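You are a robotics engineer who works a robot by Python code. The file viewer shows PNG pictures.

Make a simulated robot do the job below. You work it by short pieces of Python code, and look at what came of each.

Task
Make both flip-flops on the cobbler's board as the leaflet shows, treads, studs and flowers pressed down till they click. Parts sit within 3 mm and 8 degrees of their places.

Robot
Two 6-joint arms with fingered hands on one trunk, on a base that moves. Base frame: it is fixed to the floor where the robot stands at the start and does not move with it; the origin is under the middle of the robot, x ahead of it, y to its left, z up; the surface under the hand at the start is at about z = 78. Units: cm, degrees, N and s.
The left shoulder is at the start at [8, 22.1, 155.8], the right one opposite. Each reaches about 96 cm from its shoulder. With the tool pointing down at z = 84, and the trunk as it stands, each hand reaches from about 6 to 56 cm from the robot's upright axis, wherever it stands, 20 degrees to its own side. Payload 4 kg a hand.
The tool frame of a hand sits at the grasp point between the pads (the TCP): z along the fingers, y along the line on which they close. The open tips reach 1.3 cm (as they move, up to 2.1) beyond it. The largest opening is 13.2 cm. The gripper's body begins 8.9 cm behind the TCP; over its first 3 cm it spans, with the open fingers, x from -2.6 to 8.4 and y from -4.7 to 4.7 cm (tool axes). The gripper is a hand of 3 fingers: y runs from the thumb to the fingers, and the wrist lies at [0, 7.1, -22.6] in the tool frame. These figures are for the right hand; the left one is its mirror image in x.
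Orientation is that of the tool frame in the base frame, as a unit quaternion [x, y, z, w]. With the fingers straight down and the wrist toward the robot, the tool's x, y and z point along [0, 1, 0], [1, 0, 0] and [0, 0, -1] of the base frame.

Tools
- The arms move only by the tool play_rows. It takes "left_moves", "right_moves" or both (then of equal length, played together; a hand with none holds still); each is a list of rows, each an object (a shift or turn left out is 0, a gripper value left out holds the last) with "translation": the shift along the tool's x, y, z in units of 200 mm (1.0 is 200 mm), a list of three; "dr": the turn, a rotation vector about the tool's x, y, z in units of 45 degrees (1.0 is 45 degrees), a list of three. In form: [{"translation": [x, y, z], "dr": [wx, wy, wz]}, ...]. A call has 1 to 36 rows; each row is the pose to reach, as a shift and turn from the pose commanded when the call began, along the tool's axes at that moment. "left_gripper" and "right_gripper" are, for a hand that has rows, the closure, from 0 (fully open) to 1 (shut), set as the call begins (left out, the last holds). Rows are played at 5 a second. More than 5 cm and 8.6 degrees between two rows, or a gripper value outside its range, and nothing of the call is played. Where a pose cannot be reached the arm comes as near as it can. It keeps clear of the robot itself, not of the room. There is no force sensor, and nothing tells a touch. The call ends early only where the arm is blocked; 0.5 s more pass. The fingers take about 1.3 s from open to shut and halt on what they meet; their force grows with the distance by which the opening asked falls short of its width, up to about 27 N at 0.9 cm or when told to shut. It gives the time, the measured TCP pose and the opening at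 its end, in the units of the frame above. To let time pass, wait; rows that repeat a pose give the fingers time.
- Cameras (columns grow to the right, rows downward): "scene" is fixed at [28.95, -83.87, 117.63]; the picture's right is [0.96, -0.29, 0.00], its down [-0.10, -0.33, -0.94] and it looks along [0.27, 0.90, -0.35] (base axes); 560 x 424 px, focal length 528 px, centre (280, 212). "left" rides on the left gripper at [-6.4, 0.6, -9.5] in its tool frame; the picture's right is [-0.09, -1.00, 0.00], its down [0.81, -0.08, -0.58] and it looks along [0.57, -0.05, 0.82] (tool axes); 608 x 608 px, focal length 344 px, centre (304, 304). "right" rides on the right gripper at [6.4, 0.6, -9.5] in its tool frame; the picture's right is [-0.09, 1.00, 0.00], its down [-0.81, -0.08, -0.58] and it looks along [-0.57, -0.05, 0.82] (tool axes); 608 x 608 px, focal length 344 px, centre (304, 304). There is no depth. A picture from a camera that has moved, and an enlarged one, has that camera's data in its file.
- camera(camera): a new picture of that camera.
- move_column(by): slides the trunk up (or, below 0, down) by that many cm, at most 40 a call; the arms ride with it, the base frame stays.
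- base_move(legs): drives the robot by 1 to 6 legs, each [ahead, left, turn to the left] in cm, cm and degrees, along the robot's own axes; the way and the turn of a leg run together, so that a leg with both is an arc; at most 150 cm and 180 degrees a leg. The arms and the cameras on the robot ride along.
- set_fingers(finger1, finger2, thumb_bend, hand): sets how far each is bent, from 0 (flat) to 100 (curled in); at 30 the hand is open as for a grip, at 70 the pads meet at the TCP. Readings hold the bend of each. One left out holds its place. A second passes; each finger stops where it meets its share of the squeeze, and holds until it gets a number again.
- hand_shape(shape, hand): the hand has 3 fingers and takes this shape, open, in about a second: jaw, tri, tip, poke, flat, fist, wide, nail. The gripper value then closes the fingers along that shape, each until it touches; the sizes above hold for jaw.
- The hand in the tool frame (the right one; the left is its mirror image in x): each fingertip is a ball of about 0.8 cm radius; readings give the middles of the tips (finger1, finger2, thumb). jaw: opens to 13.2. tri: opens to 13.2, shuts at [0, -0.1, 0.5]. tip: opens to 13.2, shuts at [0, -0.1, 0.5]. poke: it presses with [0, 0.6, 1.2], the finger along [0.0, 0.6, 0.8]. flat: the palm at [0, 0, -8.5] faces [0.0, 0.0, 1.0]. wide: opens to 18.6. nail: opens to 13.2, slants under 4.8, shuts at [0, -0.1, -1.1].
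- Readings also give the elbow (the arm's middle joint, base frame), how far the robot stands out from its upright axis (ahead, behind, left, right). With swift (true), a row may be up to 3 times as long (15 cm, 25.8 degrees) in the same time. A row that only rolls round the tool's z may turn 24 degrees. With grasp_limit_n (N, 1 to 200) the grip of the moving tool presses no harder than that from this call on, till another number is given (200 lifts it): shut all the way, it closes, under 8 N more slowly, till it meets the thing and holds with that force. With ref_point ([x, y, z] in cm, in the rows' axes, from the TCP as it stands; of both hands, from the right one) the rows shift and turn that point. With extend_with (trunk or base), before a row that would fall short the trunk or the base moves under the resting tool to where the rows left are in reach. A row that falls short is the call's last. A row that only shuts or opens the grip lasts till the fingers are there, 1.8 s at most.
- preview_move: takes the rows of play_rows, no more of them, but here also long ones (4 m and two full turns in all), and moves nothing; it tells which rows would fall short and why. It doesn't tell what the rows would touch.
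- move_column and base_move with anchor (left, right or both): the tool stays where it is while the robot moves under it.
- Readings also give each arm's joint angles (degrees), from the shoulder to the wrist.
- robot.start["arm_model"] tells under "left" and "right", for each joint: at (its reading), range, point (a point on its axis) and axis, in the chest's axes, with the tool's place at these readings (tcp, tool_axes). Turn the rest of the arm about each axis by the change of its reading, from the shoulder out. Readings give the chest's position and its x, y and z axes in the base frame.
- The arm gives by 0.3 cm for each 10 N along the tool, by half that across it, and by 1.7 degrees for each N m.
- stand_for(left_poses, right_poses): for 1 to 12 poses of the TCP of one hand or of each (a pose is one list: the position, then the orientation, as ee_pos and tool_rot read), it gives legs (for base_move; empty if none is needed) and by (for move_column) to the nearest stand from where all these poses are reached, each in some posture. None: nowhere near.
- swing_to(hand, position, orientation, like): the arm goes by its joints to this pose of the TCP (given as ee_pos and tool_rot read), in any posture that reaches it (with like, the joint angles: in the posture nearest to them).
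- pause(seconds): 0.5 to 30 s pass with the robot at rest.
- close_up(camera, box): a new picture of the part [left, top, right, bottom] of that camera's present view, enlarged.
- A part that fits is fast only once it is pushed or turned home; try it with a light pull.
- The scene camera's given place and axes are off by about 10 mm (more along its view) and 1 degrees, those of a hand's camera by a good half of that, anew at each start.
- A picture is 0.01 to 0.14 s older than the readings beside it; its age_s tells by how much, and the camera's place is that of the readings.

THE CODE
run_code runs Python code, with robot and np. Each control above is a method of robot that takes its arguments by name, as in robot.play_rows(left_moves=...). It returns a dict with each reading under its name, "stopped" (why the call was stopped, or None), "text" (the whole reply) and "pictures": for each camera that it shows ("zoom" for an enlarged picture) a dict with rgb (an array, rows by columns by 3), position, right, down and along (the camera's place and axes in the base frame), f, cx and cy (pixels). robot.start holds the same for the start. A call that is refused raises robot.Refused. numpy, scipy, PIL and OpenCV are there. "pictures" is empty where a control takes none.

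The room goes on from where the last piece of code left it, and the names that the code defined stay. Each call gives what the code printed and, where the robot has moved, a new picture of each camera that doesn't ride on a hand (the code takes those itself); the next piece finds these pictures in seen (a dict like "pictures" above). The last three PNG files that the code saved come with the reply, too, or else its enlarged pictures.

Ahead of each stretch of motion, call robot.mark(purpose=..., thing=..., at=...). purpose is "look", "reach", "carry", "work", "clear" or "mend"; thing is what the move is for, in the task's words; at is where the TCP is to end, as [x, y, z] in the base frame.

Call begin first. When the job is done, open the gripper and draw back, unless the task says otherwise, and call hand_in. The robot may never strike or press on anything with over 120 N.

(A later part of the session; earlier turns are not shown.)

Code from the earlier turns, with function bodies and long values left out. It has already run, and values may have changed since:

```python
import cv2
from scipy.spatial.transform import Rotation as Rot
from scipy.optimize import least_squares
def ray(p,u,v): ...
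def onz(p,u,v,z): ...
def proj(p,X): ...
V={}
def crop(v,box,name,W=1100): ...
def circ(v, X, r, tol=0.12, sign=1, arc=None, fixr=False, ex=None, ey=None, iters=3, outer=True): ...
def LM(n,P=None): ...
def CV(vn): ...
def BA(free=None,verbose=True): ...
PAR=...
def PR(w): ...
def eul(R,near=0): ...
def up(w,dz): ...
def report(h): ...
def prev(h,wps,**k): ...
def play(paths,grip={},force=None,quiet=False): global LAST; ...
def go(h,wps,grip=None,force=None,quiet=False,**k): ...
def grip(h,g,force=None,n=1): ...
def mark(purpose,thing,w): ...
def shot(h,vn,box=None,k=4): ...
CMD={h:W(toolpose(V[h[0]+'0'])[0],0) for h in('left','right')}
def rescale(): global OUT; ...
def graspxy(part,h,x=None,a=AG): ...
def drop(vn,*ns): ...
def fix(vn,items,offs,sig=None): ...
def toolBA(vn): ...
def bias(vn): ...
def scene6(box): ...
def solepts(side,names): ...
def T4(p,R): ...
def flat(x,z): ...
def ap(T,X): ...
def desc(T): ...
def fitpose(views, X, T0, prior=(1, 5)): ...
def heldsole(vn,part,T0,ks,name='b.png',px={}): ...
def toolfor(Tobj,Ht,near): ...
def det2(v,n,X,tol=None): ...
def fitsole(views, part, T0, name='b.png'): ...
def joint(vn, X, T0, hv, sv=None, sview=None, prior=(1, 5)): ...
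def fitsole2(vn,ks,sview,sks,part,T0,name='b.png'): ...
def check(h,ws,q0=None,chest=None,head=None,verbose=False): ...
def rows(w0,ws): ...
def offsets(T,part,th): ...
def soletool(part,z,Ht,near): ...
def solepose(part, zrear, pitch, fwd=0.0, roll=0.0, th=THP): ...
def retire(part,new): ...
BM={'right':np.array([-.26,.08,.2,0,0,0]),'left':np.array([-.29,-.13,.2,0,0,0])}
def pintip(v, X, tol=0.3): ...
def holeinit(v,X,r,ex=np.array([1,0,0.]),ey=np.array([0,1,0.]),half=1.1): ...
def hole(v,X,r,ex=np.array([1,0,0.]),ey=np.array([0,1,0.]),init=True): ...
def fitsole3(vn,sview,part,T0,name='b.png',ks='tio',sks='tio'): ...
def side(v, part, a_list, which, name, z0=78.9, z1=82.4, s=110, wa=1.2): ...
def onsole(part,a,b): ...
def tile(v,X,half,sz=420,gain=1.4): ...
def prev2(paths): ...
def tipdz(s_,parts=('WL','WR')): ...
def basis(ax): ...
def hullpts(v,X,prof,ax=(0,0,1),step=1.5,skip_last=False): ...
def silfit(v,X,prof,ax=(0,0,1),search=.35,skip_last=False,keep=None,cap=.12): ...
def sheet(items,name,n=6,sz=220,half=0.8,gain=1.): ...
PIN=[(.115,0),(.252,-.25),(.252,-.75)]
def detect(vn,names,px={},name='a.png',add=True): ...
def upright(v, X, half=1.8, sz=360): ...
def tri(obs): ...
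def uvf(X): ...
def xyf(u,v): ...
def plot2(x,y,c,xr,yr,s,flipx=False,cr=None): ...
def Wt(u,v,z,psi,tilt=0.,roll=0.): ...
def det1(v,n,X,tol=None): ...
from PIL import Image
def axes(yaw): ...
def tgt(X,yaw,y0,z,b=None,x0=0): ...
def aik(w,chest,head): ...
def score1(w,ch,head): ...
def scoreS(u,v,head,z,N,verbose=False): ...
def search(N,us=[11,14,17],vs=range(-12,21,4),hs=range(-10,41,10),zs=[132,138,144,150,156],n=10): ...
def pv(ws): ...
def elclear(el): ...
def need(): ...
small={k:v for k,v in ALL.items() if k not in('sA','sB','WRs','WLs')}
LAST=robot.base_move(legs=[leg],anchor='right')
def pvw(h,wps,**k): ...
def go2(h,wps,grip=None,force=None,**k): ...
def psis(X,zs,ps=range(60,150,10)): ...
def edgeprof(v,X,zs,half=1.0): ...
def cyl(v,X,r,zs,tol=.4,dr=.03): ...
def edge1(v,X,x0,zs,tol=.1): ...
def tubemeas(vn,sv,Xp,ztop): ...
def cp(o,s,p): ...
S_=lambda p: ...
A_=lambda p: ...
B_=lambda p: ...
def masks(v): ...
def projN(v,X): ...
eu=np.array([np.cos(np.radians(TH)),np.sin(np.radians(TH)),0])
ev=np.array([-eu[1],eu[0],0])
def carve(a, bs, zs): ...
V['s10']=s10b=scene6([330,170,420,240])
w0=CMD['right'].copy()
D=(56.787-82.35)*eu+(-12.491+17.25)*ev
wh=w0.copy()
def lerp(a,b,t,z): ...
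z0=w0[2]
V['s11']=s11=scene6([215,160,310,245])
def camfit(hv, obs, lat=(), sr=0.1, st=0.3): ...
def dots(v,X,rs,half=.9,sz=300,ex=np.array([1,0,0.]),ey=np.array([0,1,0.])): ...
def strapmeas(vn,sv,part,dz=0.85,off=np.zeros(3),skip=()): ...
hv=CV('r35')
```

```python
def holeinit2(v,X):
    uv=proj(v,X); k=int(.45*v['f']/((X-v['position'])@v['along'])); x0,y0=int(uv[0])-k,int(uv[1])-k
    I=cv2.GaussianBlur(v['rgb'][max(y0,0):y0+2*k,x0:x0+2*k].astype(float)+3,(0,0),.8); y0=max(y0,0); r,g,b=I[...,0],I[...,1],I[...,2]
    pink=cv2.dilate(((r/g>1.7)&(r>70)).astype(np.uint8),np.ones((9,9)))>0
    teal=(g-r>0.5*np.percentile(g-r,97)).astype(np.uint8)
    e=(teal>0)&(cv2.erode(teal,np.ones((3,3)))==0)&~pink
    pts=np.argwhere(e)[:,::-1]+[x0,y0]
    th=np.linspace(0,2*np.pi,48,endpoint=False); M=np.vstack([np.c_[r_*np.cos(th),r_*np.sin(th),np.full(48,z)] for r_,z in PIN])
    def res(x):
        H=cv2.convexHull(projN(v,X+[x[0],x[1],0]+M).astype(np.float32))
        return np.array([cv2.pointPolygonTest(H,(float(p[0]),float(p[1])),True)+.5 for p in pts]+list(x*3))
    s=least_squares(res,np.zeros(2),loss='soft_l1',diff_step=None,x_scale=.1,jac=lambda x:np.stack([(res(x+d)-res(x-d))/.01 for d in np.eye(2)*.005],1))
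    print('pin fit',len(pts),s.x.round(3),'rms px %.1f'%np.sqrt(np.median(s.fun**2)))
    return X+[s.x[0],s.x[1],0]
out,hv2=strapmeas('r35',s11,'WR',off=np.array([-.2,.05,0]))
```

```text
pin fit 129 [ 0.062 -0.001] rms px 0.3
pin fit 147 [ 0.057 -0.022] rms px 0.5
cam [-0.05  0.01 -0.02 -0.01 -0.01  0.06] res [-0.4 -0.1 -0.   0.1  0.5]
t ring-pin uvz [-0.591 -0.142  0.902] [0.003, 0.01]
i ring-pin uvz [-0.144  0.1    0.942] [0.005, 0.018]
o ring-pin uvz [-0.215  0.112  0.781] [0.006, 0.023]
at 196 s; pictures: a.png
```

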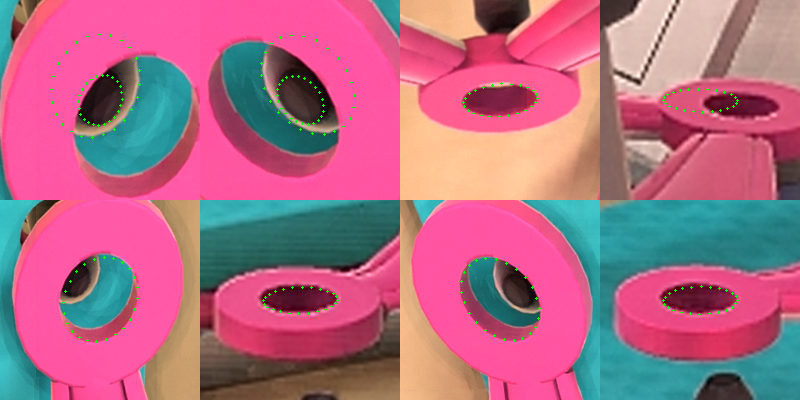

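```python
def kabsch(A,B):
    a=A.mean(0); b=B.mean(0); R=Rot.align_vectors(B-b,A-a)[0].as_matrix(); return T4(b-R@a,R)
def strapmeas(vn,sv,part,dz=0.85,off=np.zeros(3),skip=(),noscene=()):
    hv=CV(vn); P={k:LM(part+'_'+k+'^') for k in 'tio'}; obs=[]; ims=[]
    for k in 'io':
        if k in skip: continue
        X=holeinit2(hv,P[k]); obs.append((P[k],proj(hv,X),.02)); ims.append(dots(hv,X,[(X,.13),(X-[0,0,.22],.268)],.6,200))
    lat=[]
    if 't' not in skip:
        d,_,ex=cyl(hv,P['t'],.268,np.linspace(-.85,-.55,6),tol=.3); Xs=P['t']-[0,0,.7]; lat=[(Xs,proj(hv,Xs+d*ex),.02)]
    hv2,x,r=camfit(hv,obs,lat); print('cam',x.round(2),'res',r.round(1))
    out={}
    for k in 'iot':
        a=hole(hv2,P[k]+[0,0,dz]+off,.34); X=a['X']
        if k=='t':
            d=(X-hv2['position']); d/=np.linalg.norm(d); mid=(out['i']+out['o'])/2; L=np.linalg.norm(P['t']-(P['i']+P['o'])/2)
            ts=np.arange(-1.5,1.5,.002); X=X+d*ts[np.argmin(abs(np.linalg.norm(X+ts[:,None]*d-mid,axis=1)-L))]
            print('  toe by length',np.round(uvf(X)-uvf(P[k]),3))
        else:
            if k not in noscene: X=tri([(hv2,a['uv']),(sv,hole(sv,X,.34,init=False)['uv'])])[0]
        ims.append(dots(hv2,a['X'],[(a['X'],.34)],.9,200))
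        if k not in noscene:
            b=hole(sv,X,.34,init=False); X,e=tri([(hv2,a['uv']),(sv,b['uv'])])
        else: e=None
        out[k]=X; print(k,'ring-pin uvz',np.round(uvf(X)-uvf(P[k]),3),e)
        ims.append(dots(sv,X,[(X,.34),(X,.75)],.9,200))
    while len(ims)%4: ims.append(ims[0]*0)
    Image.fromarray(np.vstack([np.hstack(ims[i:i+4]) for i in range(0,len(ims),4)])).save('a.png')
    return out,hv2
def corrpose(out,part,dz,w):
    A=np.array([out[k] for k in 'tio']); B=np.array([LM(part+'_'+k+'^')+[0,0,dz] for k in 'tio']); T=kabsch(A,B)
    print('rot uvz',np.round(uvf(np.degrees(Rot.from_matrix(T[:3,:3]).as_rotvec())),2),'fit',np.round(A@T[:3,:3].T+T[:3,3]-B,3).tolist())
    p,R=PR(w); return np.r_[T[:3,:3]@p+T[:3,3],eul(T[:3,:3]@R,w[3])]
out,hv2=strapmeas('r35',s11,'WR',off=np.array([-.2,.05,0]))
w=corrpose(out,'WR',0.5,CMD['right']); print(w-CMD['right'])
```

```text
pin fit 129 [ 0.062 -0.001] rms px 0.3
pin fit 147 [ 0.057 -0.022] rms px 0.5
cam [-0.05  0.01 -0.02 -0.01 -0.01  0.07] res [-0.5 -0.1 -0.   0.1  0.6]
i ring-pin uvz [-0.152  0.086  0.949] [0.004, 0.016]
o ring-pin uvz [-0.213  0.116  0.784] [0.005, 0.018]
  toe by length [-0.113 -0.114  0.673]
t ring-pin uvz [-0.117 -0.114  0.689] [0.013, 0.049]
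rot uvz [-1.75 -1.06  0.62] fit [[-0.0, -0.0, -0.0], [0.004, -0.012, 0.0], [-0.003, 0.012, 0.0]]
[ 0.118  0.073 -0.276  1.179 -1.039  1.848]
at 196 s; pictures: a.png
```

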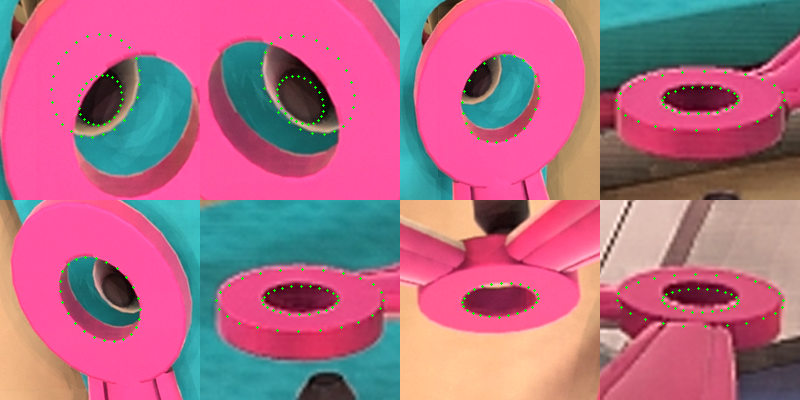

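```python
go('right',[(w,1.0)])
shot('right','r36',[76,0,456,456])
V['s11']=s11=scene6([215,160,310,245]); crop(s11,[215*6,170*6,310*6,245*6],'d.png',1000)
out,hv2=strapmeas('r36',s11,'WR',dz=.5)
w=corrpose(out,'WR',-0.7,CMD['right']); print(w-CMD['right'])
```

```text
right t 196.6 stop None meas [ 51.81   1.58  84.87 108.58 -18.02   1.8 ] -cmd [ 0.09 -0.2  -0.01 -0.15  0.02 -0.05] open 8.22 tips [[1.2, 4.77, 0.6], [-1.16, 5.06, 0.5], [-0.12, -5.08, 0.35]] q [-24.7, -34.5, 0.0, 109.4, -38.4, -98.6, -32.0] chest z 151.72
r36 cam-derived pose - cmd [ 0.16 -0.02  0.09 -0.07 -0.08 -0.06]
pin fit 160 [0.068 0.044] rms px 0.5
pin fit 163 [0.085 0.   ] rms px 0.4
cam [-0.04 -0.02 -0.09  0.    0.   -0.01] res [-0.   0.1  0.  -0.1 -0. ]
i ring-pin uvz [-0.018  0.086  0.426] [0.005, 0.018]
o ring-pin uvz [-0.016  0.118  0.393] [0.007, 0.026]
  toe by length [-0.005  0.078  0.367]
t ring-pin uvz [0.007 0.079 0.375] [0.012, 0.046]
rot uvz [-0.36 -0.22  0.03] fit [[0.008, 0.003, 0.002], [-0.002, -0.017, -0.001], [-0.006, 0.015, -0.0]]
[ 0.028 -0.079 -1.091  0.151 -0.214  0.379]
at 197 s; pictures: scene, d.png, a.png
```

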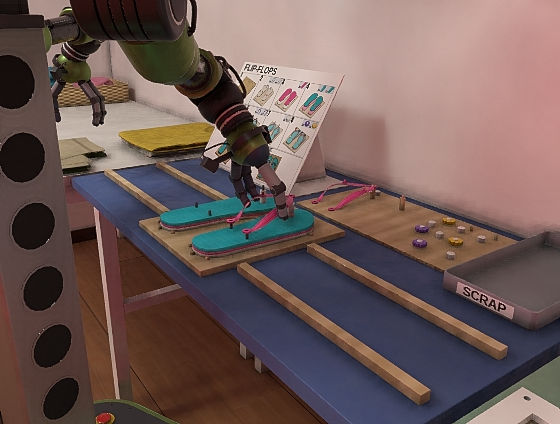

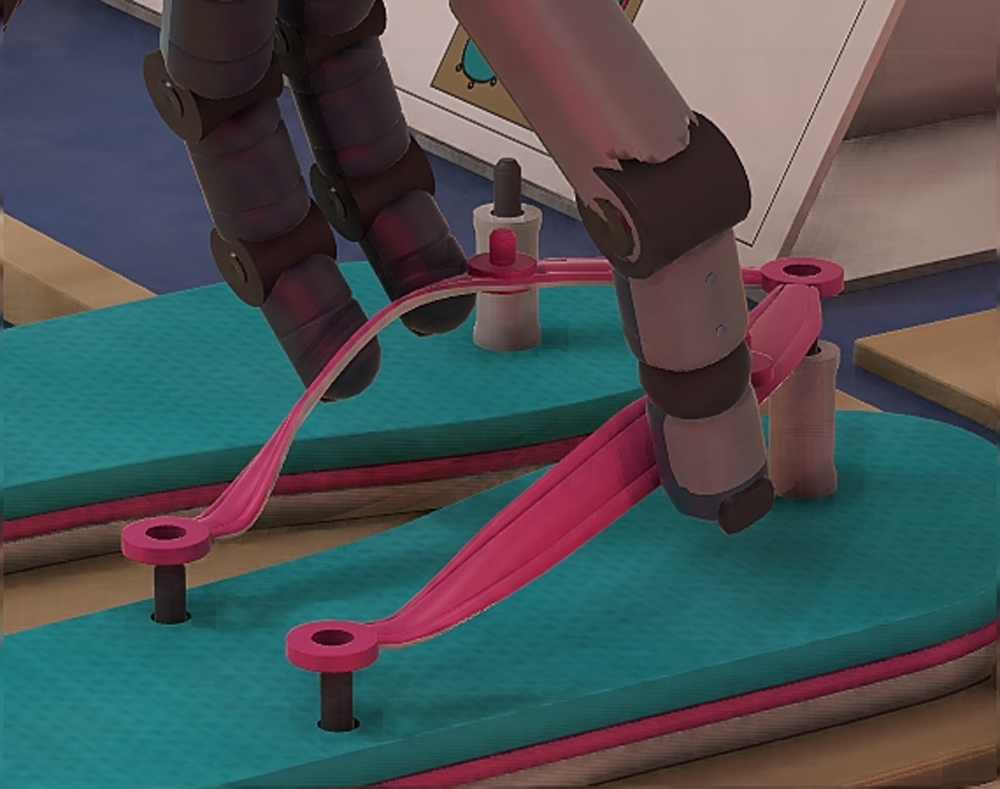

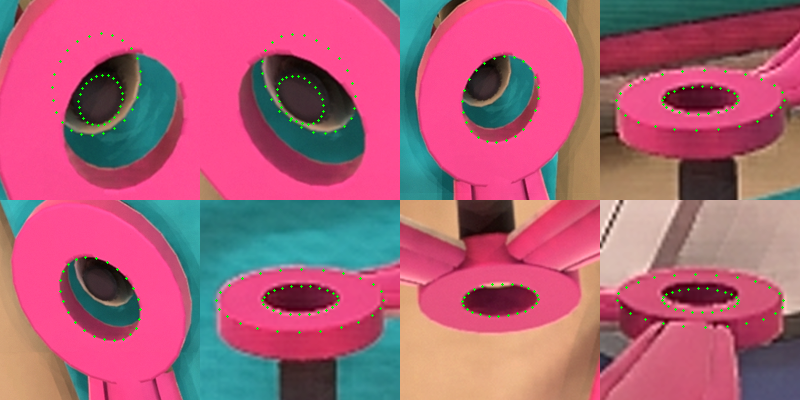

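```python
w[2]-=.05
go('right',[(up(w,1.0),.6),(w,1.2)])
shot('right','r37')
Image.fromarray(V['r37']['rgb']).resize((1216,1216),Image.LANCZOS).save('b.png')
V['s11']=s11=scene6([215,160,310,245]); crop(s11,[215*6,170*6,310*6,245*6],'d.png',1000)
```

```text
right t 198.4 stop None meas [ 51.96   1.42  83.72 108.66 -18.55   2.13] -cmd [ 0.21 -0.28 -0.02 -0.22 -0.3  -0.09] open 8.12 tips [[1.23, 4.74, 0.54], [-1.16, 5.06, 0.5], [0.05, -5.02, 0.42]] q [-25.1, -34.0, 0.0, 106.9, -38.6, -97.4, -30.5] chest z 151.72
r37 cam-derived pose - cmd [ 0.22 -0.18  0.11 -0.14 -0.28 -0.07]
at 198 s; pictures: scene, b.png, d.png
```

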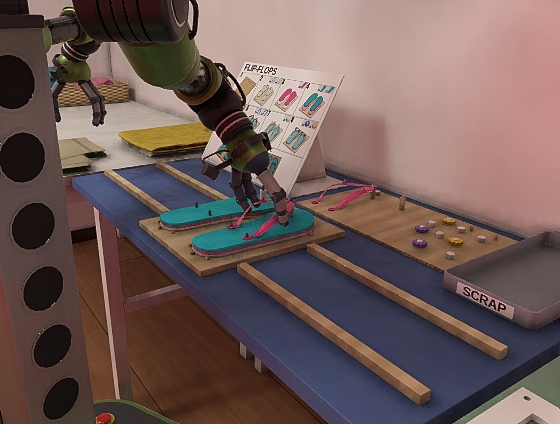

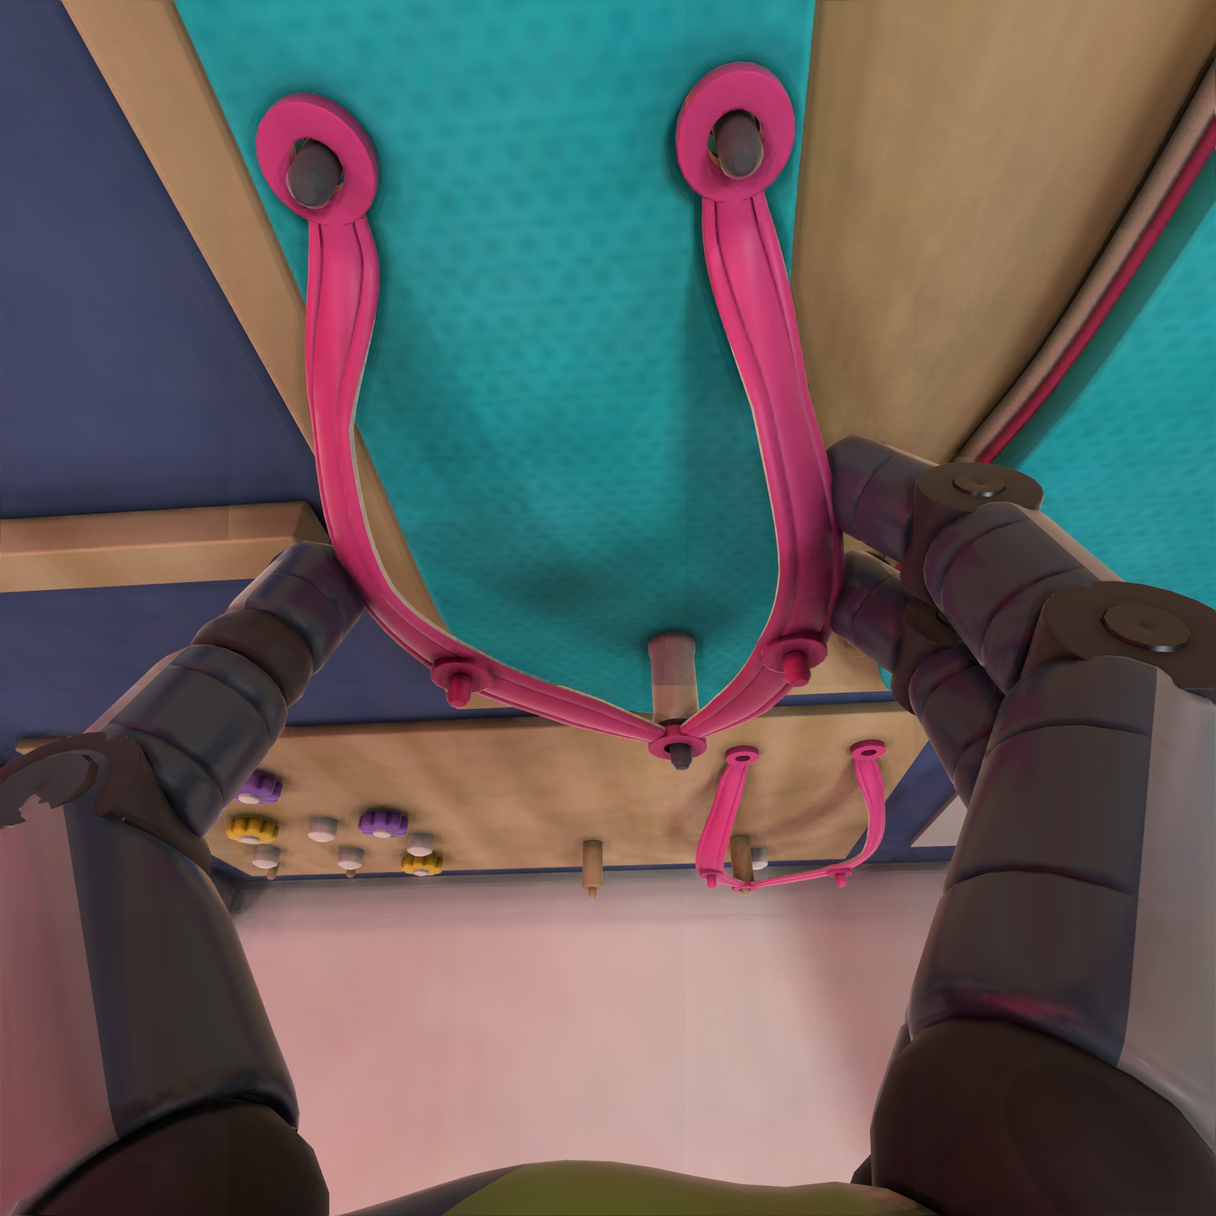

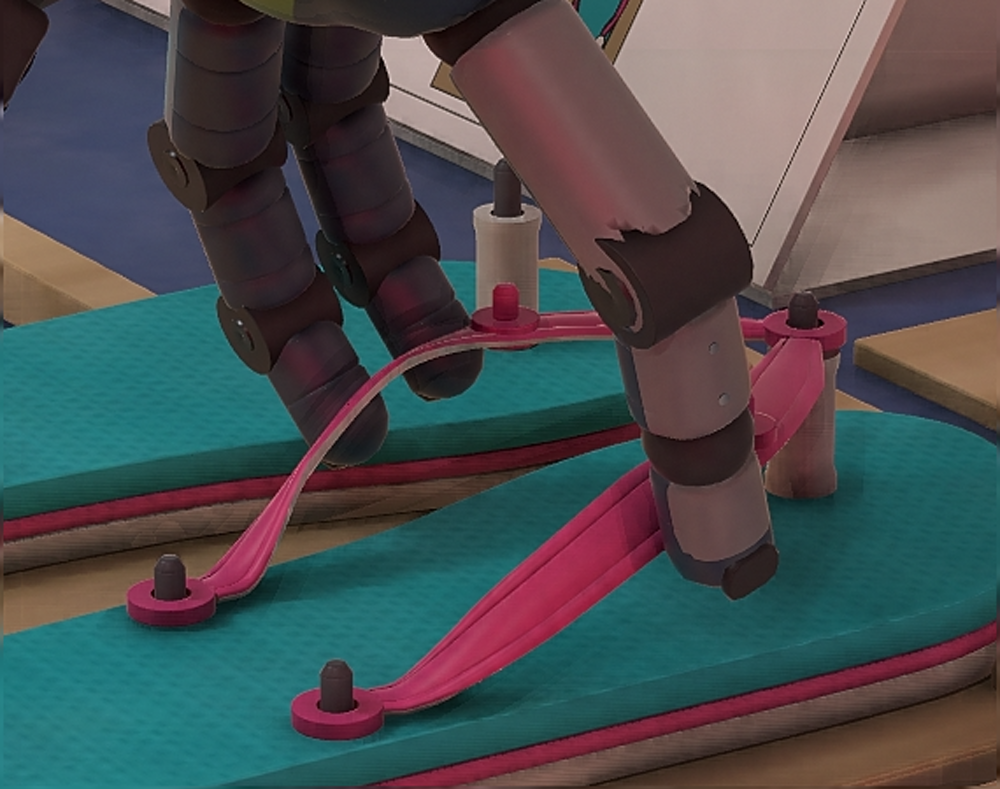

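```python
ch=np.array(LAST['chest position']); hd=LAST['robot x, y, heading'][2]
for psi in (90,94,98):
  for t in (-17,-22):
    for roll in (0,3):
        o=[]
        for u,v,z in [(75.3,-6.8,81.4),(56,-2.6,88.5),(52,-1.6,87),(49.8,-1.25,85.3)]:
            s_=score1(Wt(u,v,z,psi,t,roll),ch,hd); o.append((round(s_[0]),s_[1]))
        print(psi,t,roll,o, round(score1(Wt(49.8,-1.25,85.3,psi,t,roll),ch+[0,0,4],hd)[0]))
zt=[scoreS(17.15,-.2,42.6,z,small,True) for z in (151.7,155.7)]
```

```text
90 -17 0 [(30, 'q6'), (4, 'q6'), (1, 'q6'), (1, 'q6')] 7
90 -17 3 [(28, 'q6'), (1, 'q6'), (-2, 'q6'), (-2, 'q6')] 4
90 -22 0 [(33, 'q6'), (5, 'q6'), (2, 'q6'), (1, 'q6')] 7
90 -22 3 [(30, 'q6'), (2, 'q6'), (-1, 'q6'), (-2, 'q6')] 4
94 -17 0 [(33, 'q6'), (6, 'q6'), (3, 'q6'), (3, 'q6')] 9
94 -17 3 [(31, 'q6'), (3, 'q6'), (0, 'q6'), (0, 'q6')] 6
94 -22 0 [(36, 'q6'), (8, 'q6'), (4, 'q6'), (3, 'q6')] 9
94 -22 3 [(33, 'q6'), (4, 'q6'), (1, 'q6'), (0, 'q6')] 6
98 -17 0 [(36, 'q6'), (9, 'q6'), (6, 'q6'), (5, 'q6')] 11
98 -17 3 [(34, 'q6'), (6, 'q6'), (2, 'q6'), (2, 'q6')] 7
98 -22 0 [(39, 'q6'), (11, 'q6'), (7, 'q6'), (6, 'q6')] 11
98 -22 3 [(36, 'q6'), (7, 'q6'), (3, 'q6'), (2, 'q6')] 8
{'tu1': (10, 'st'), 'st3': (21, 'st'), 'st4': (23, 'st'), 'fy2': (21, 'st'), 'st1': (37, 'st'), 'fp1': (40, 'el'), 'st6': (10, 'st'), 'WRt': (12, 'el'), 'WRi': (27, 'q2'), 'WRo': (16, 'el'), 'WLt': (19, 'q6'), 'WLi': (16, 'q6'), 'WLo': (11, 'q6')}
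{'tu1': (-99, None), 'st3': (5, 'st'), 'st4': (8, 'st'), 'fy2': (5, 'st'), 'st1': (28, 'q6b'), 'fp1': (33, 'q6b'), 'st6': (-99, None), 'WRt': (15, 'q6'), 'WRi': (30, 'q2'), 'WRo': (15, 'el'), 'WLt': (24, 'q6'), 'WLi': (21, 'q6'), 'WLo': (16, 'q6')}
at 198 s; pictures: none, as the robot has not moved
```

```python
v=CV('r30'); c0=onz(v,2*583,2*700,78.2); print('corner',uvf(c0), 'stand back corner',uvf(onz(v,2*400,2*930,78.1)))
s0=CV('s0') ; print(s0['rgb'].shape)
k=s0['rgb'].shape[1]/1120
print('corner by scene',uvf(onz(s0,578*k,392*k,78.2)))
# top corner: scene ray cut with the plane of the edge line in r30
r1=ray(v,2*583,2*700); r2=ray(v,2*452,2*1175); n=np.cross(r1,r2)
d=ray(s0,688*k,152*k); t=((v['position']-s0['position'])@n)/(d@n); c1=s0['position']+t*d; print('top',uvf(c1))
Image.fromarray(s0['rgb']).resize((1120,848)).save('b.png')
```

```text
corner [67.171  2.739 78.2  ] stand back corner [86.572  2.901 78.1  ]
(2544, 3360, 3)
corner by scene [68.416  4.151 78.2  ]
top [ 82.451   3.28  104.238]
at 198 s; pictures: b.png
```

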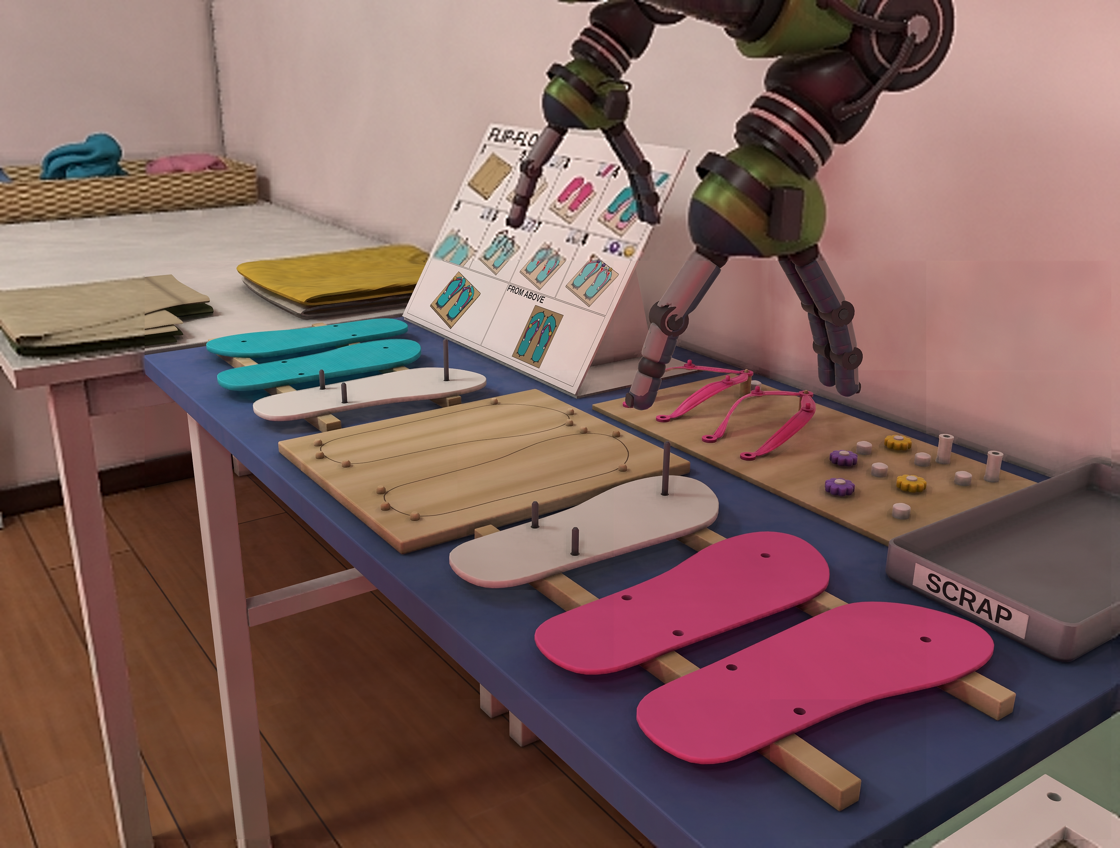

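```python
BM['right']=np.array([.19,-.08,.14,0,0,0.])
w0=CMD['right'].copy()
gB=Wt(75.86,-6.95,81.33,96,-17,-1.5)-BM['right']; print(gB)
p,R=PR(gB+BM['right'])
for t in [[1.2,6.17,.48],[-1.2,6.17,.48],[0,-6.25,.37]]: print(uvf(p+R@np.array(t))-[82.35,-8.42,0])
mark('clear','right strap',up(w0,3.7))
go2('right',[(up(w0,.05),.12),(up(w0,3.7),5)],grip=0.19)
mark('reach','left strap',gB)
w0=CMD['right'].copy(); wm=0.2*w0+0.8*gB; wm[2]=86.6
go2('right',[(wm,15),(up(gB,2.8),6)])
shot('right','r38')
Image.fromarray(V['r38']['rgb']).resize((1216,1216),Image.LANCZOS).save('b.png')
V['s10']=s10b=scene6([215,150,400,245]); crop(s10b,[225*6,160*6,395*6,245*6],'d.png',1400)
detect('r38',['ringBr','ringBl']); BA(free=['e_r38'],verbose=False); print(bias('r38'))
```

```text
[ 74.235  16.328  81.19  113.55  -17.     -1.5  ]
[-8.185  7.506 80.675]
[-5.902  7.746 81.376]
[-5.683 -4.718 80.82 ]
9 rows; every row is in reach ; margin 13 q6 at 8
right t 201.4 stop None meas [ 51.81   1.49  87.51 108.66 -18.55   2.13] -cmd [ 0.06 -0.21  0.07 -0.22 -0.3  -0.09] open 10.64 tips [[1.18, 6.07, 0.45], [-1.23, 6.17, 0.5], [-0.03, -6.22, 0.41]] q [-25.3, -36.0, 0.0, 114.5, -39.1, -101.8, -33.8] chest z 151.72
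15 rows; every row is in reach ; margin 14 el at 3
right t 204.7 stop None meas [ 74.34  16.2   84.14 113.44 -16.91  -1.67] -cmd [ 0.11 -0.13  0.15 -0.11  0.09 -0.17] open 10.64 tips [[1.18, 6.07, 0.45], [-1.23, 6.17, 0.5], [-0.03, -6.22, 0.41]] q [0.6, 1.2, 0.0, 80.9, -41.7, -82.8, -59.8] chest z 151.8
r38 cam-derived pose - cmd [ 0.11 -0.06  0.21 -0.13  0.07 -0.25]
ringBr [-0.02 -0.06  0.  ] q 0.016; ringBl [-0.05 -0.02  0.  ] q 0.014; 
[ 0.173 -0.017  0.1   -0.263  0.044 -0.286]
at 205 s; pictures: scene, b.png, d.png, a.png
```

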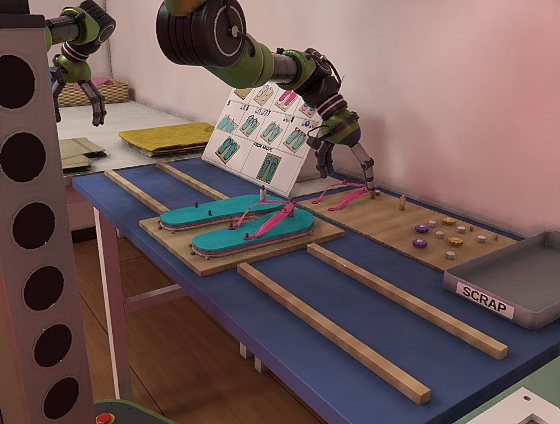

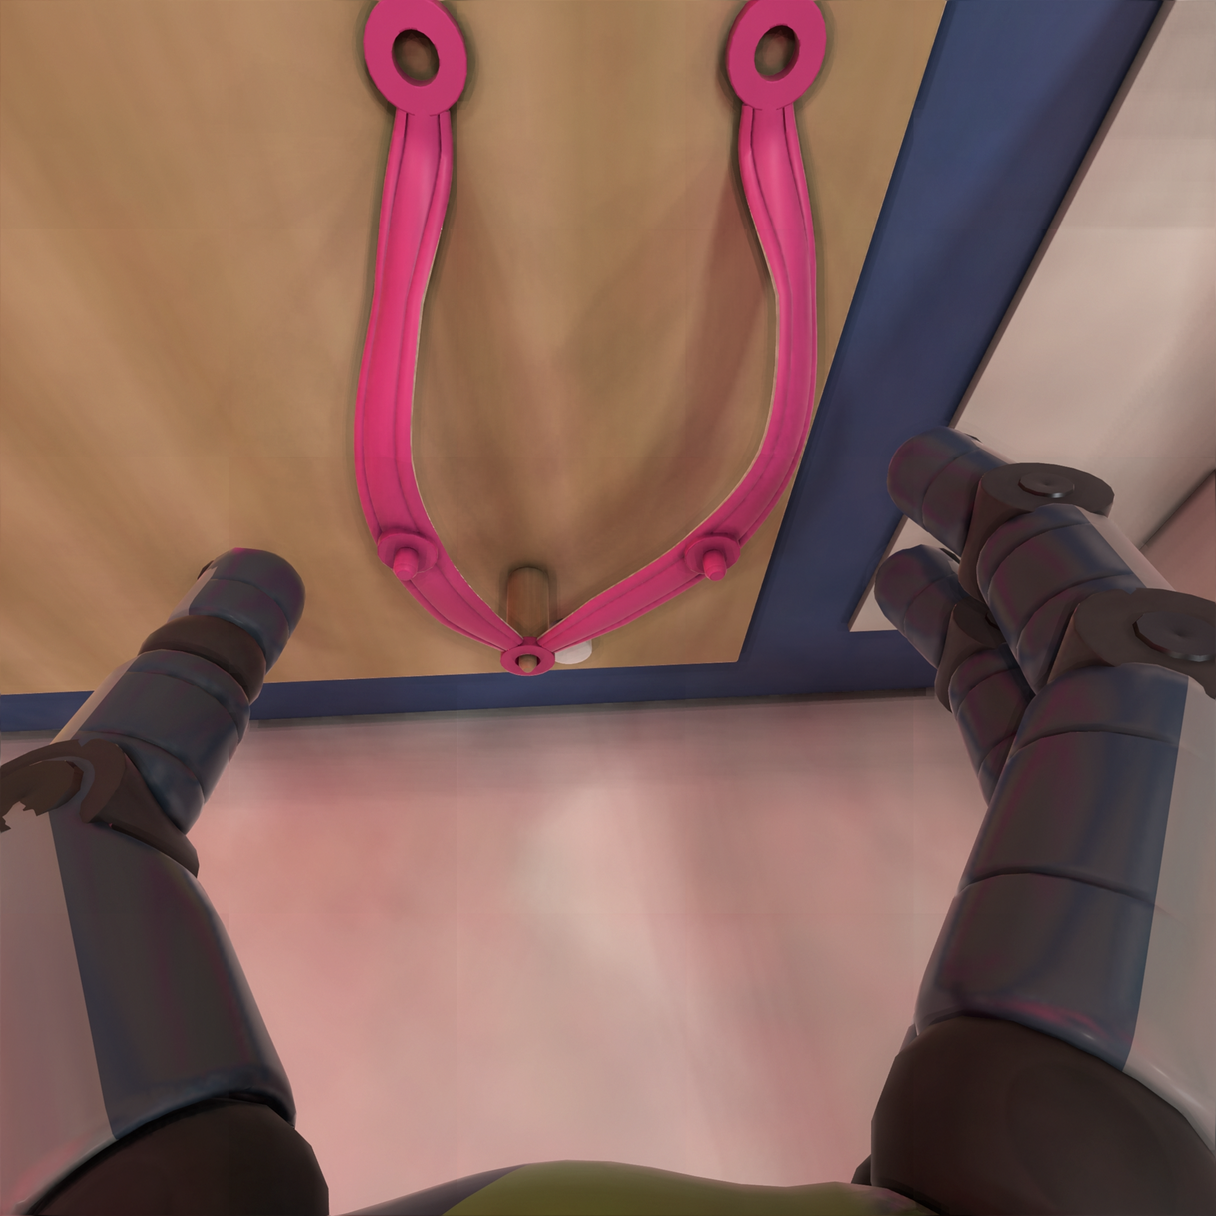

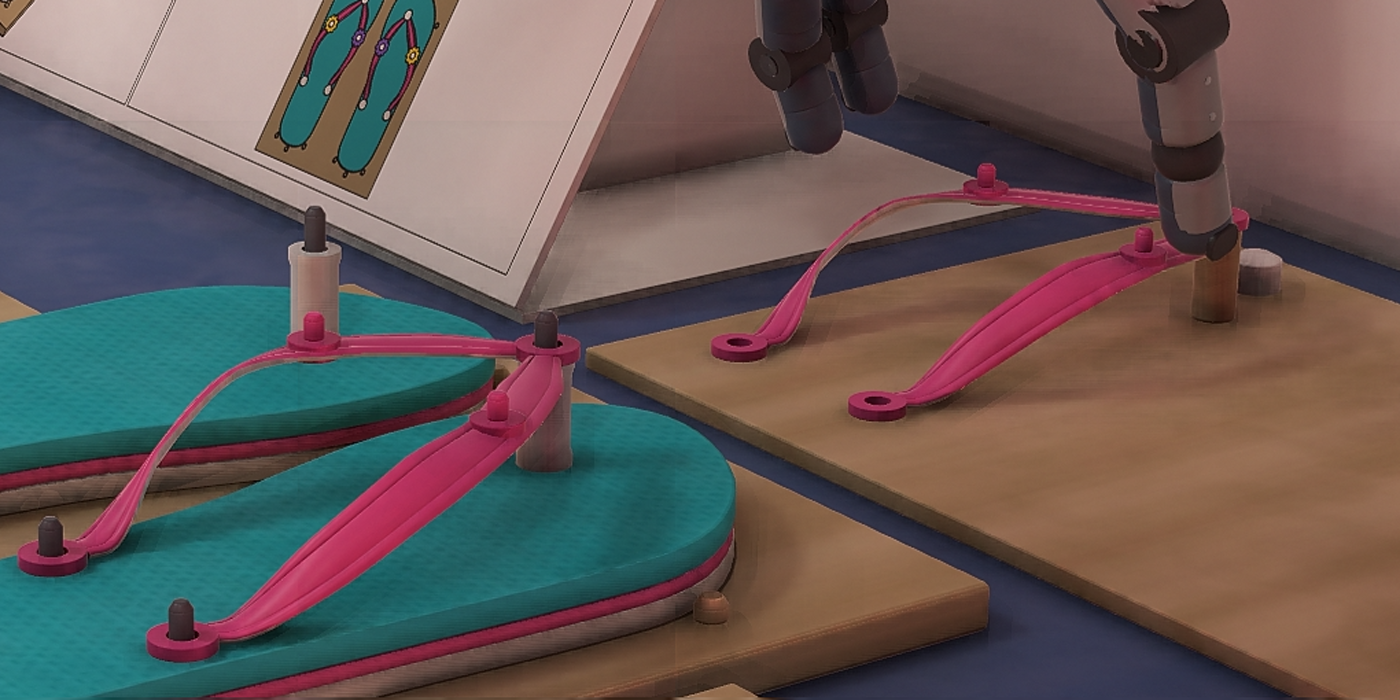

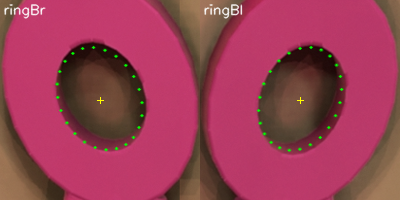

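```python
g=up(gB,-.16); g[1]-=.03
go2('right',[(up(g,.8),4),(g,2)])
grip('right',0.5,7)
shot('right','r39')
Image.fromarray(V['r39']['rgb']).resize((1216,1216),Image.LANCZOS).save('b.png')
V['s10']=s10b=scene6([300,160,400,235]); crop(s10b,[305*6,165*6,390*6,220*6],'d.png',1000)
```

```text
8 rows; every row is in reach ; margin 33 q6 at 0
right t 206.4 stop None meas [ 74.32  16.27  81.24 113.31 -16.93  -1.81] -cmd [ 0.09 -0.03  0.21 -0.24  0.07 -0.31] open 10.64 tips [[1.18, 6.07, 0.45], [-1.23, 6.17, 0.5], [-0.03, -6.22, 0.41]] q [0.6, 2.5, 0.0, 74.5, -42.3, -78.9, -56.4] chest z 151.8
right t 207.6 stop None meas [ 74.34  16.26  81.25 113.31 -16.93  -1.81] -cmd [ 0.11 -0.04  0.22 -0.24  0.07 -0.31] open 8.08 tips [[1.24, 5.14, 0.45], [-1.21, 4.64, 0.53], [-0.02, -5.01, 0.45]] q [0.7, 2.5, 0.0, 74.5, -42.3, -79.0, -56.4] chest z 151.8
r39 cam-derived pose - cmd [ 0.1  -0.1   0.35 -0.21 -0.07 -0.21]
at 208 s; pictures: scene, b.png, d.png
```

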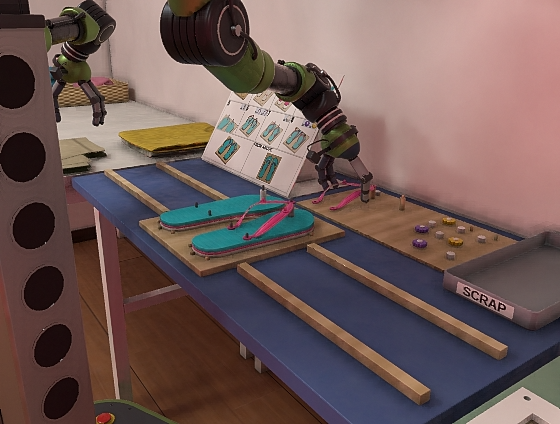

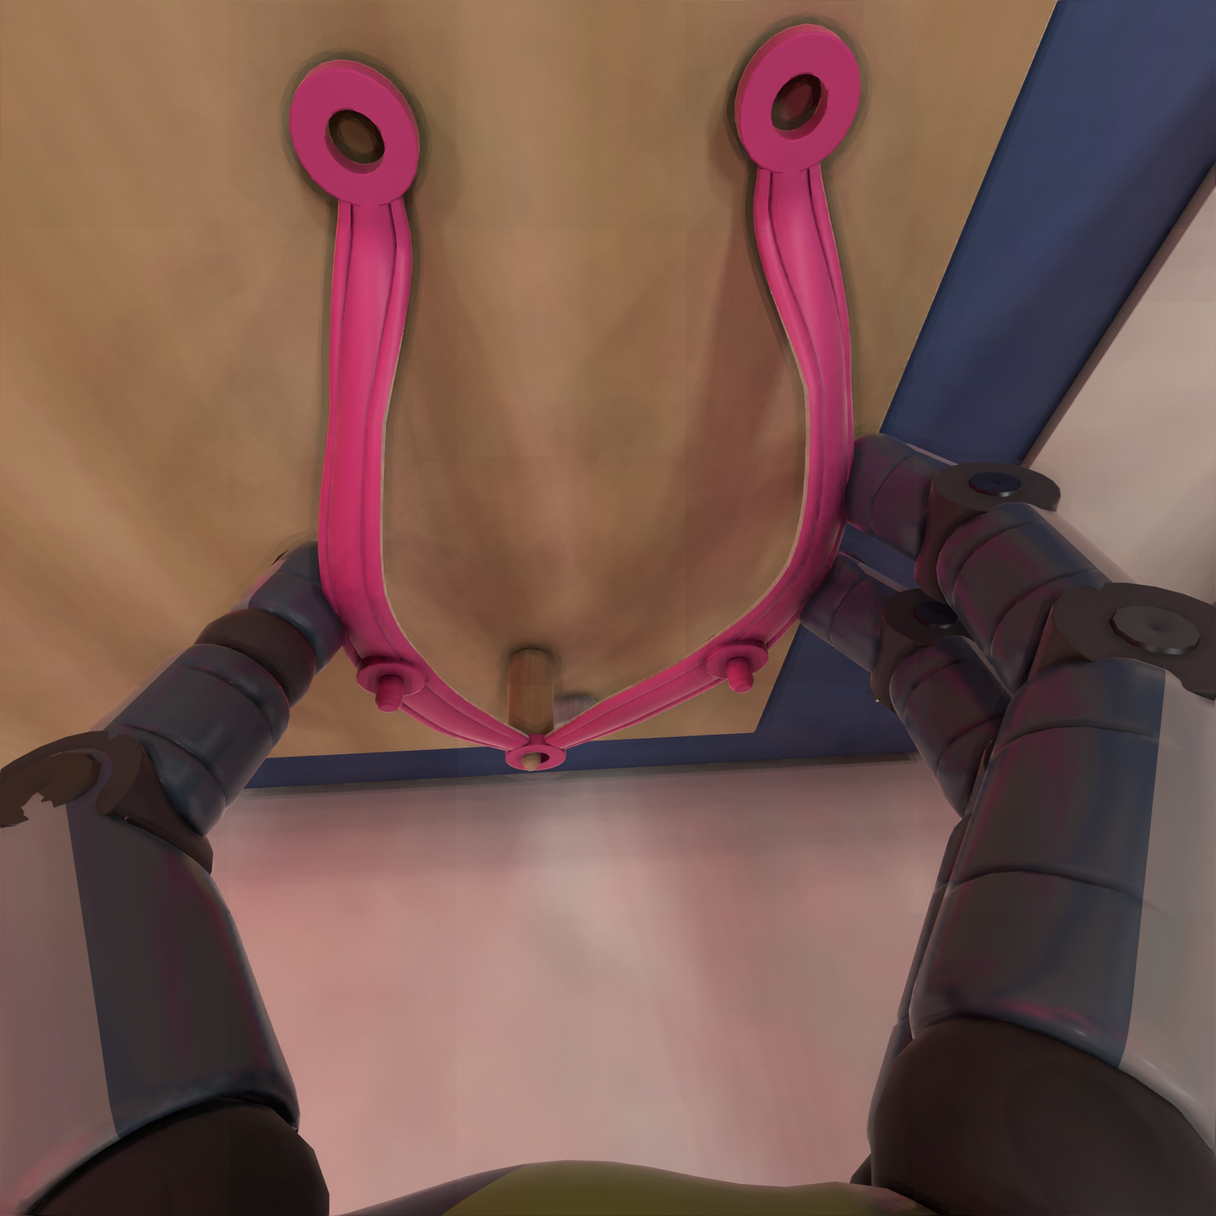

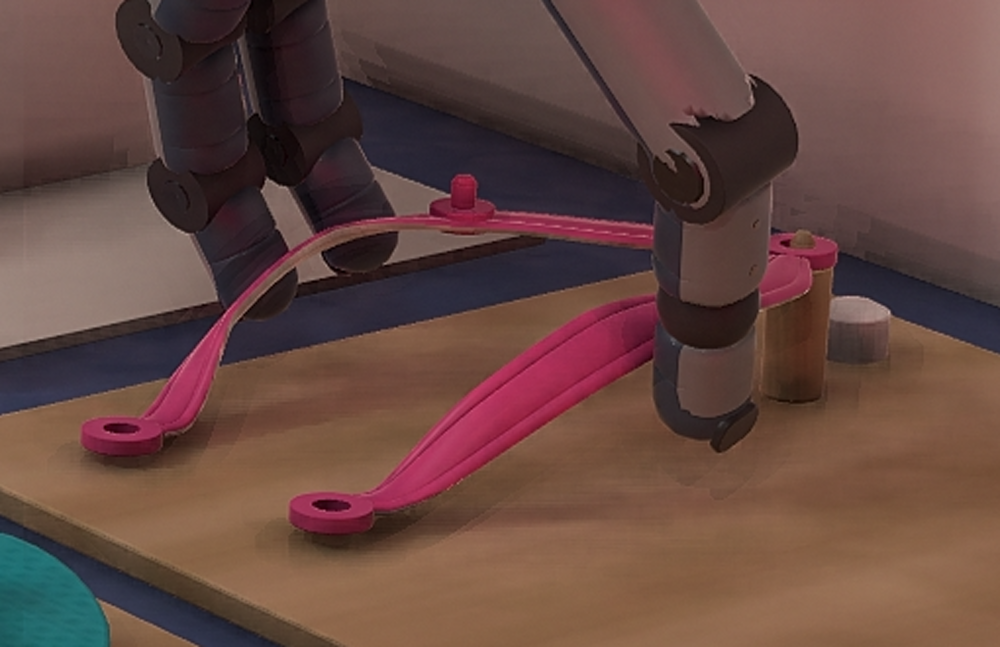

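```python
PAR['e_r39']=np.array([0.05,0.03,-.08,0,0,0]); hv=CV('r39'); o={}; ims=[]
for k,X0 in (('i',LM('ringBr')),('o',LM('ringBl')),('t',np.r_[np.array(xyf(82.35,-8.42))[:2],81.5])):
    a=hole(hv,X0+[0,0,.15],.34); X=a['X']
    for it in range(2): X,e=tri([(hv,a['uv']),(s10b,hole(s10b,X,.34,init=False)['uv'])])
    if k=='t':
        X=a['X']; d=(X-hv['position']); d/=np.linalg.norm(d); mid=(o['i']+o['o'])/2; L=np.linalg.norm(LM('WL_t^')-(LM('WL_i^')+LM('WL_o^'))/2)
        ts=np.arange(-1.5,1.5,.002); X=X+d*ts[np.argmin(abs(np.linalg.norm(X+ts[:,None]*d-mid,axis=1)-L))]
    o[k]=X; print(k,uvf(X)-uvf(X0),e); ims+=[dots(hv,X,[(X,.34)],.9,200),dots(s10b,X,[(X,.34),(X,.75)],.9,200)]
Image.fromarray(np.hstack(ims)).save('a.png')
wh=corrpose(o,'WL',0.7,CMD['right']); print(wh)
w0=CMD['right'].copy(); z0=w0[2]
wps=[(up(w0,1.5),3),(lerp(w0,wh,.08,z0+5),9),(lerp(w0,wh,.35,z0+7.2),14),(lerp(w0,wh,.72,z0+7.0),14),(up(wh,.9),8),(wh,3)]
pvw('right',wps)
```

```text
i [-0.26  -0.221  0.249] [0.003, 0.04]
o [-0.218 -0.481  0.19 ] [0.001, 0.02]
t [-0.167  0.146  0.18 ] [0.001, 0.013]
rot uvz [ 1.05 -0.35 -1.99] fit [[-0.006, 0.039, 0.001], [-0.127, 0.082, -0.019], [0.133, -0.121, 0.018]]
[ 48.372  14.078  84.626 111.241 -17.442  -2.569]
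20 rows; every row is in reach ; margin 7 q6 at 16
at 208 s; pictures: scene, a.png
```

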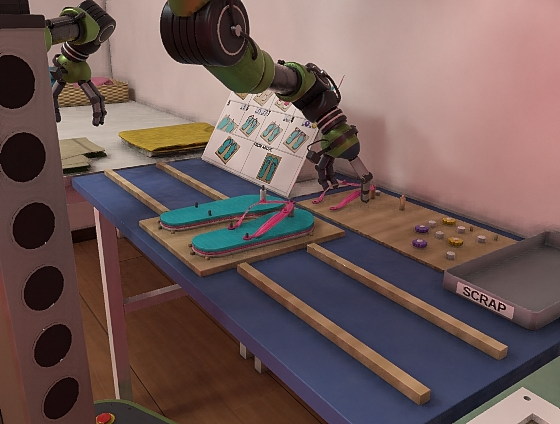

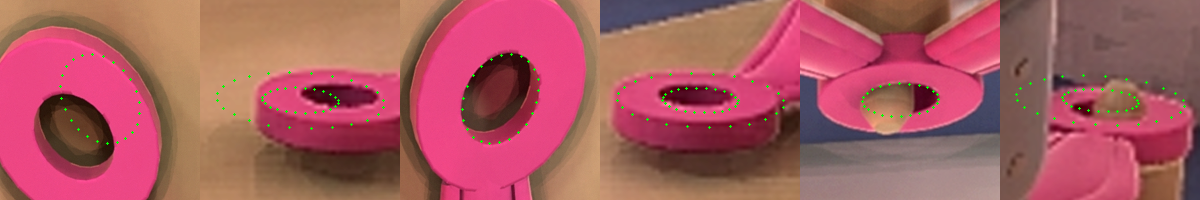

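```python
ims=[]
for k,ph,ps in (('i',(356,136),(331,506)),('o',(799,100),(122,428))):
    X,e=tri([(hv,np.array(ph)*2.),(s10b,cp((1830,990),1000/510,ps))]); print(e)
    a=hole(hv,X,.34,init=False); X,e=tri([(hv,a['uv']),(s10b,hole(s10b,X,.34,init=False)['uv'])]); o[k]=X; print(k,uvf(X),e)
    ims+=[dots(hv,X,[(X,.34)],.9,200),dots(s10b,X,[(X,.34),(X,.75)],.9,200)]
X=o['t']; d=(X-hv['position']); d/=np.linalg.norm(d); mid=(o['i']+o['o'])/2
X=X+d*ts[np.argmin(abs(np.linalg.norm(X+ts[:,None]*d-mid,axis=1)-L))]; o['t']=X; print(uvf(X))
ims+=[dots(hv,X,[(X,.34)],.9,200),dots(s10b,X,[(X,.34),(X,.75)],.9,200)]
Image.fromarray(np.hstack(ims)).save('a.png')
wh=corrpose(o,'WL',0.72,CMD['right']); print(wh)
wps=[(up(w0,1.5),3),(lerp(w0,wh,.08,z0+5),9),(lerp(w0,wh,.35,z0+7.2),14),(lerp(w0,wh,.72,z0+7.0),14),(up(wh,.9),8),(wh,3)]
pvw('right',wps)
```

```text
[0.001, 0.019]
i [69.758 -9.746 79.221] [0.003, 0.035]
[0.002, 0.021]
o [69.41  -4.213 79.097] [0.002, 0.029]
[82.358 -8.284 81.597]
rot uvz [ 1.31 -0.9  -2.81] fit [[0.0, -0.0, 0.0], [0.005, -0.014, 0.0], [-0.006, 0.014, -0.0]]
[ 48.207  14.102  84.672 110.345 -18.002  -2.801]
20 rows; every row is in reach ; margin 6 q6 at 16
at 208 s; pictures: scene, a.png
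```

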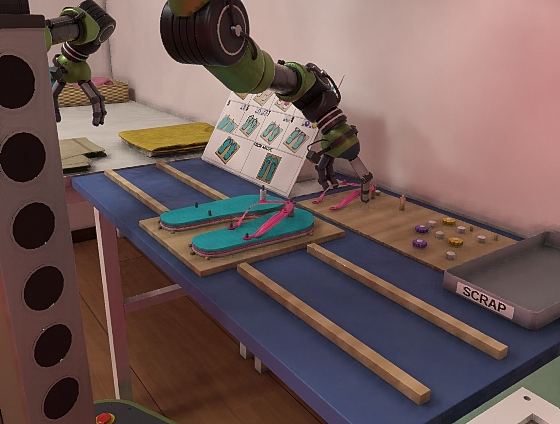

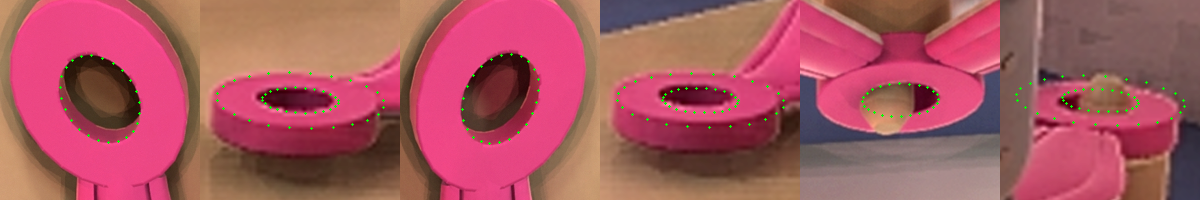

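```python
wh[:3]+=[-.03,.03,.1]
mark('carry','left strap',up(wh,-1.5))
wps=[(up(w0,1.5),3),(lerp(w0,wh,.08,z0+5),9),(lerp(w0,wh,.35,z0+7.2),14),(lerp(w0,wh,.72,z0+7.0),14),(up(wh,.9),8),(wh,3)]
go2('right',wps)
shot('right','r40')
Image.fromarray(V['r40']['rgb']).resize((1216,1216),Image.LANCZOS).save('b.png')
V['s11']=s11=scene6([180,150,290,230]); crop(s11,[180*6,155*6,290*6,230*6],'d.png',1200)
out,hv2=strapmeas('r40',s11,'WL',dz=.75)
w=corrpose(out,'WL',0.45,CMD['right']); print(w-CMD['right'])
```

```text
20 rows; every row is in reach ; margin 6 q6 at 16
right t 211.9 stop None meas [ 48.24  13.98  84.86 110.36 -17.9   -2.66] -cmd [ 0.06 -0.15  0.09  0.01  0.1   0.15] open 6.5 tips [[1.14, 4.16, 0.5], [-1.21, 4.01, 0.49], [0.04, -4.19, 0.41]] q [-42.0, -21.2, 0.0, 102.5, -30.7, -108.6, -22.5] chest z 151.82
r40 cam-derived pose - cmd [ 0.2  -0.22  0.03 -0.12  0.09 -0.07]
pin fit 326 [ 0.069 -0.121] rms px 1.4
pin fit 261 [ 0.058 -0.096] rms px 0.6
cam [-0.05  0.12 -0.05 -0.   -0.    0.04] res [-0.2 -0.2 -0.2  0.2  0.4]
i ring-pin uvz [-0.391  0.299  0.666] [0.011, 0.031]
o ring-pin uvz [-0.4   -0.443  0.751] [0.013, 0.038]
  toe by length [-0.41   0.47   1.108]
t ring-pin uvz [-0.223  0.459  1.046] [0.017, 0.051]
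rot uvz [-0.58  1.43 -2.36] fit [[0.103, 0.055, 0.024], [-0.253, 0.298, -0.03], [0.15, -0.352, 0.007]]
[ 0.417 -0.062 -0.429 -2.192  1.442  0.56 ]
at 212 s; pictures: scene, b.png, d.png, a.png
```

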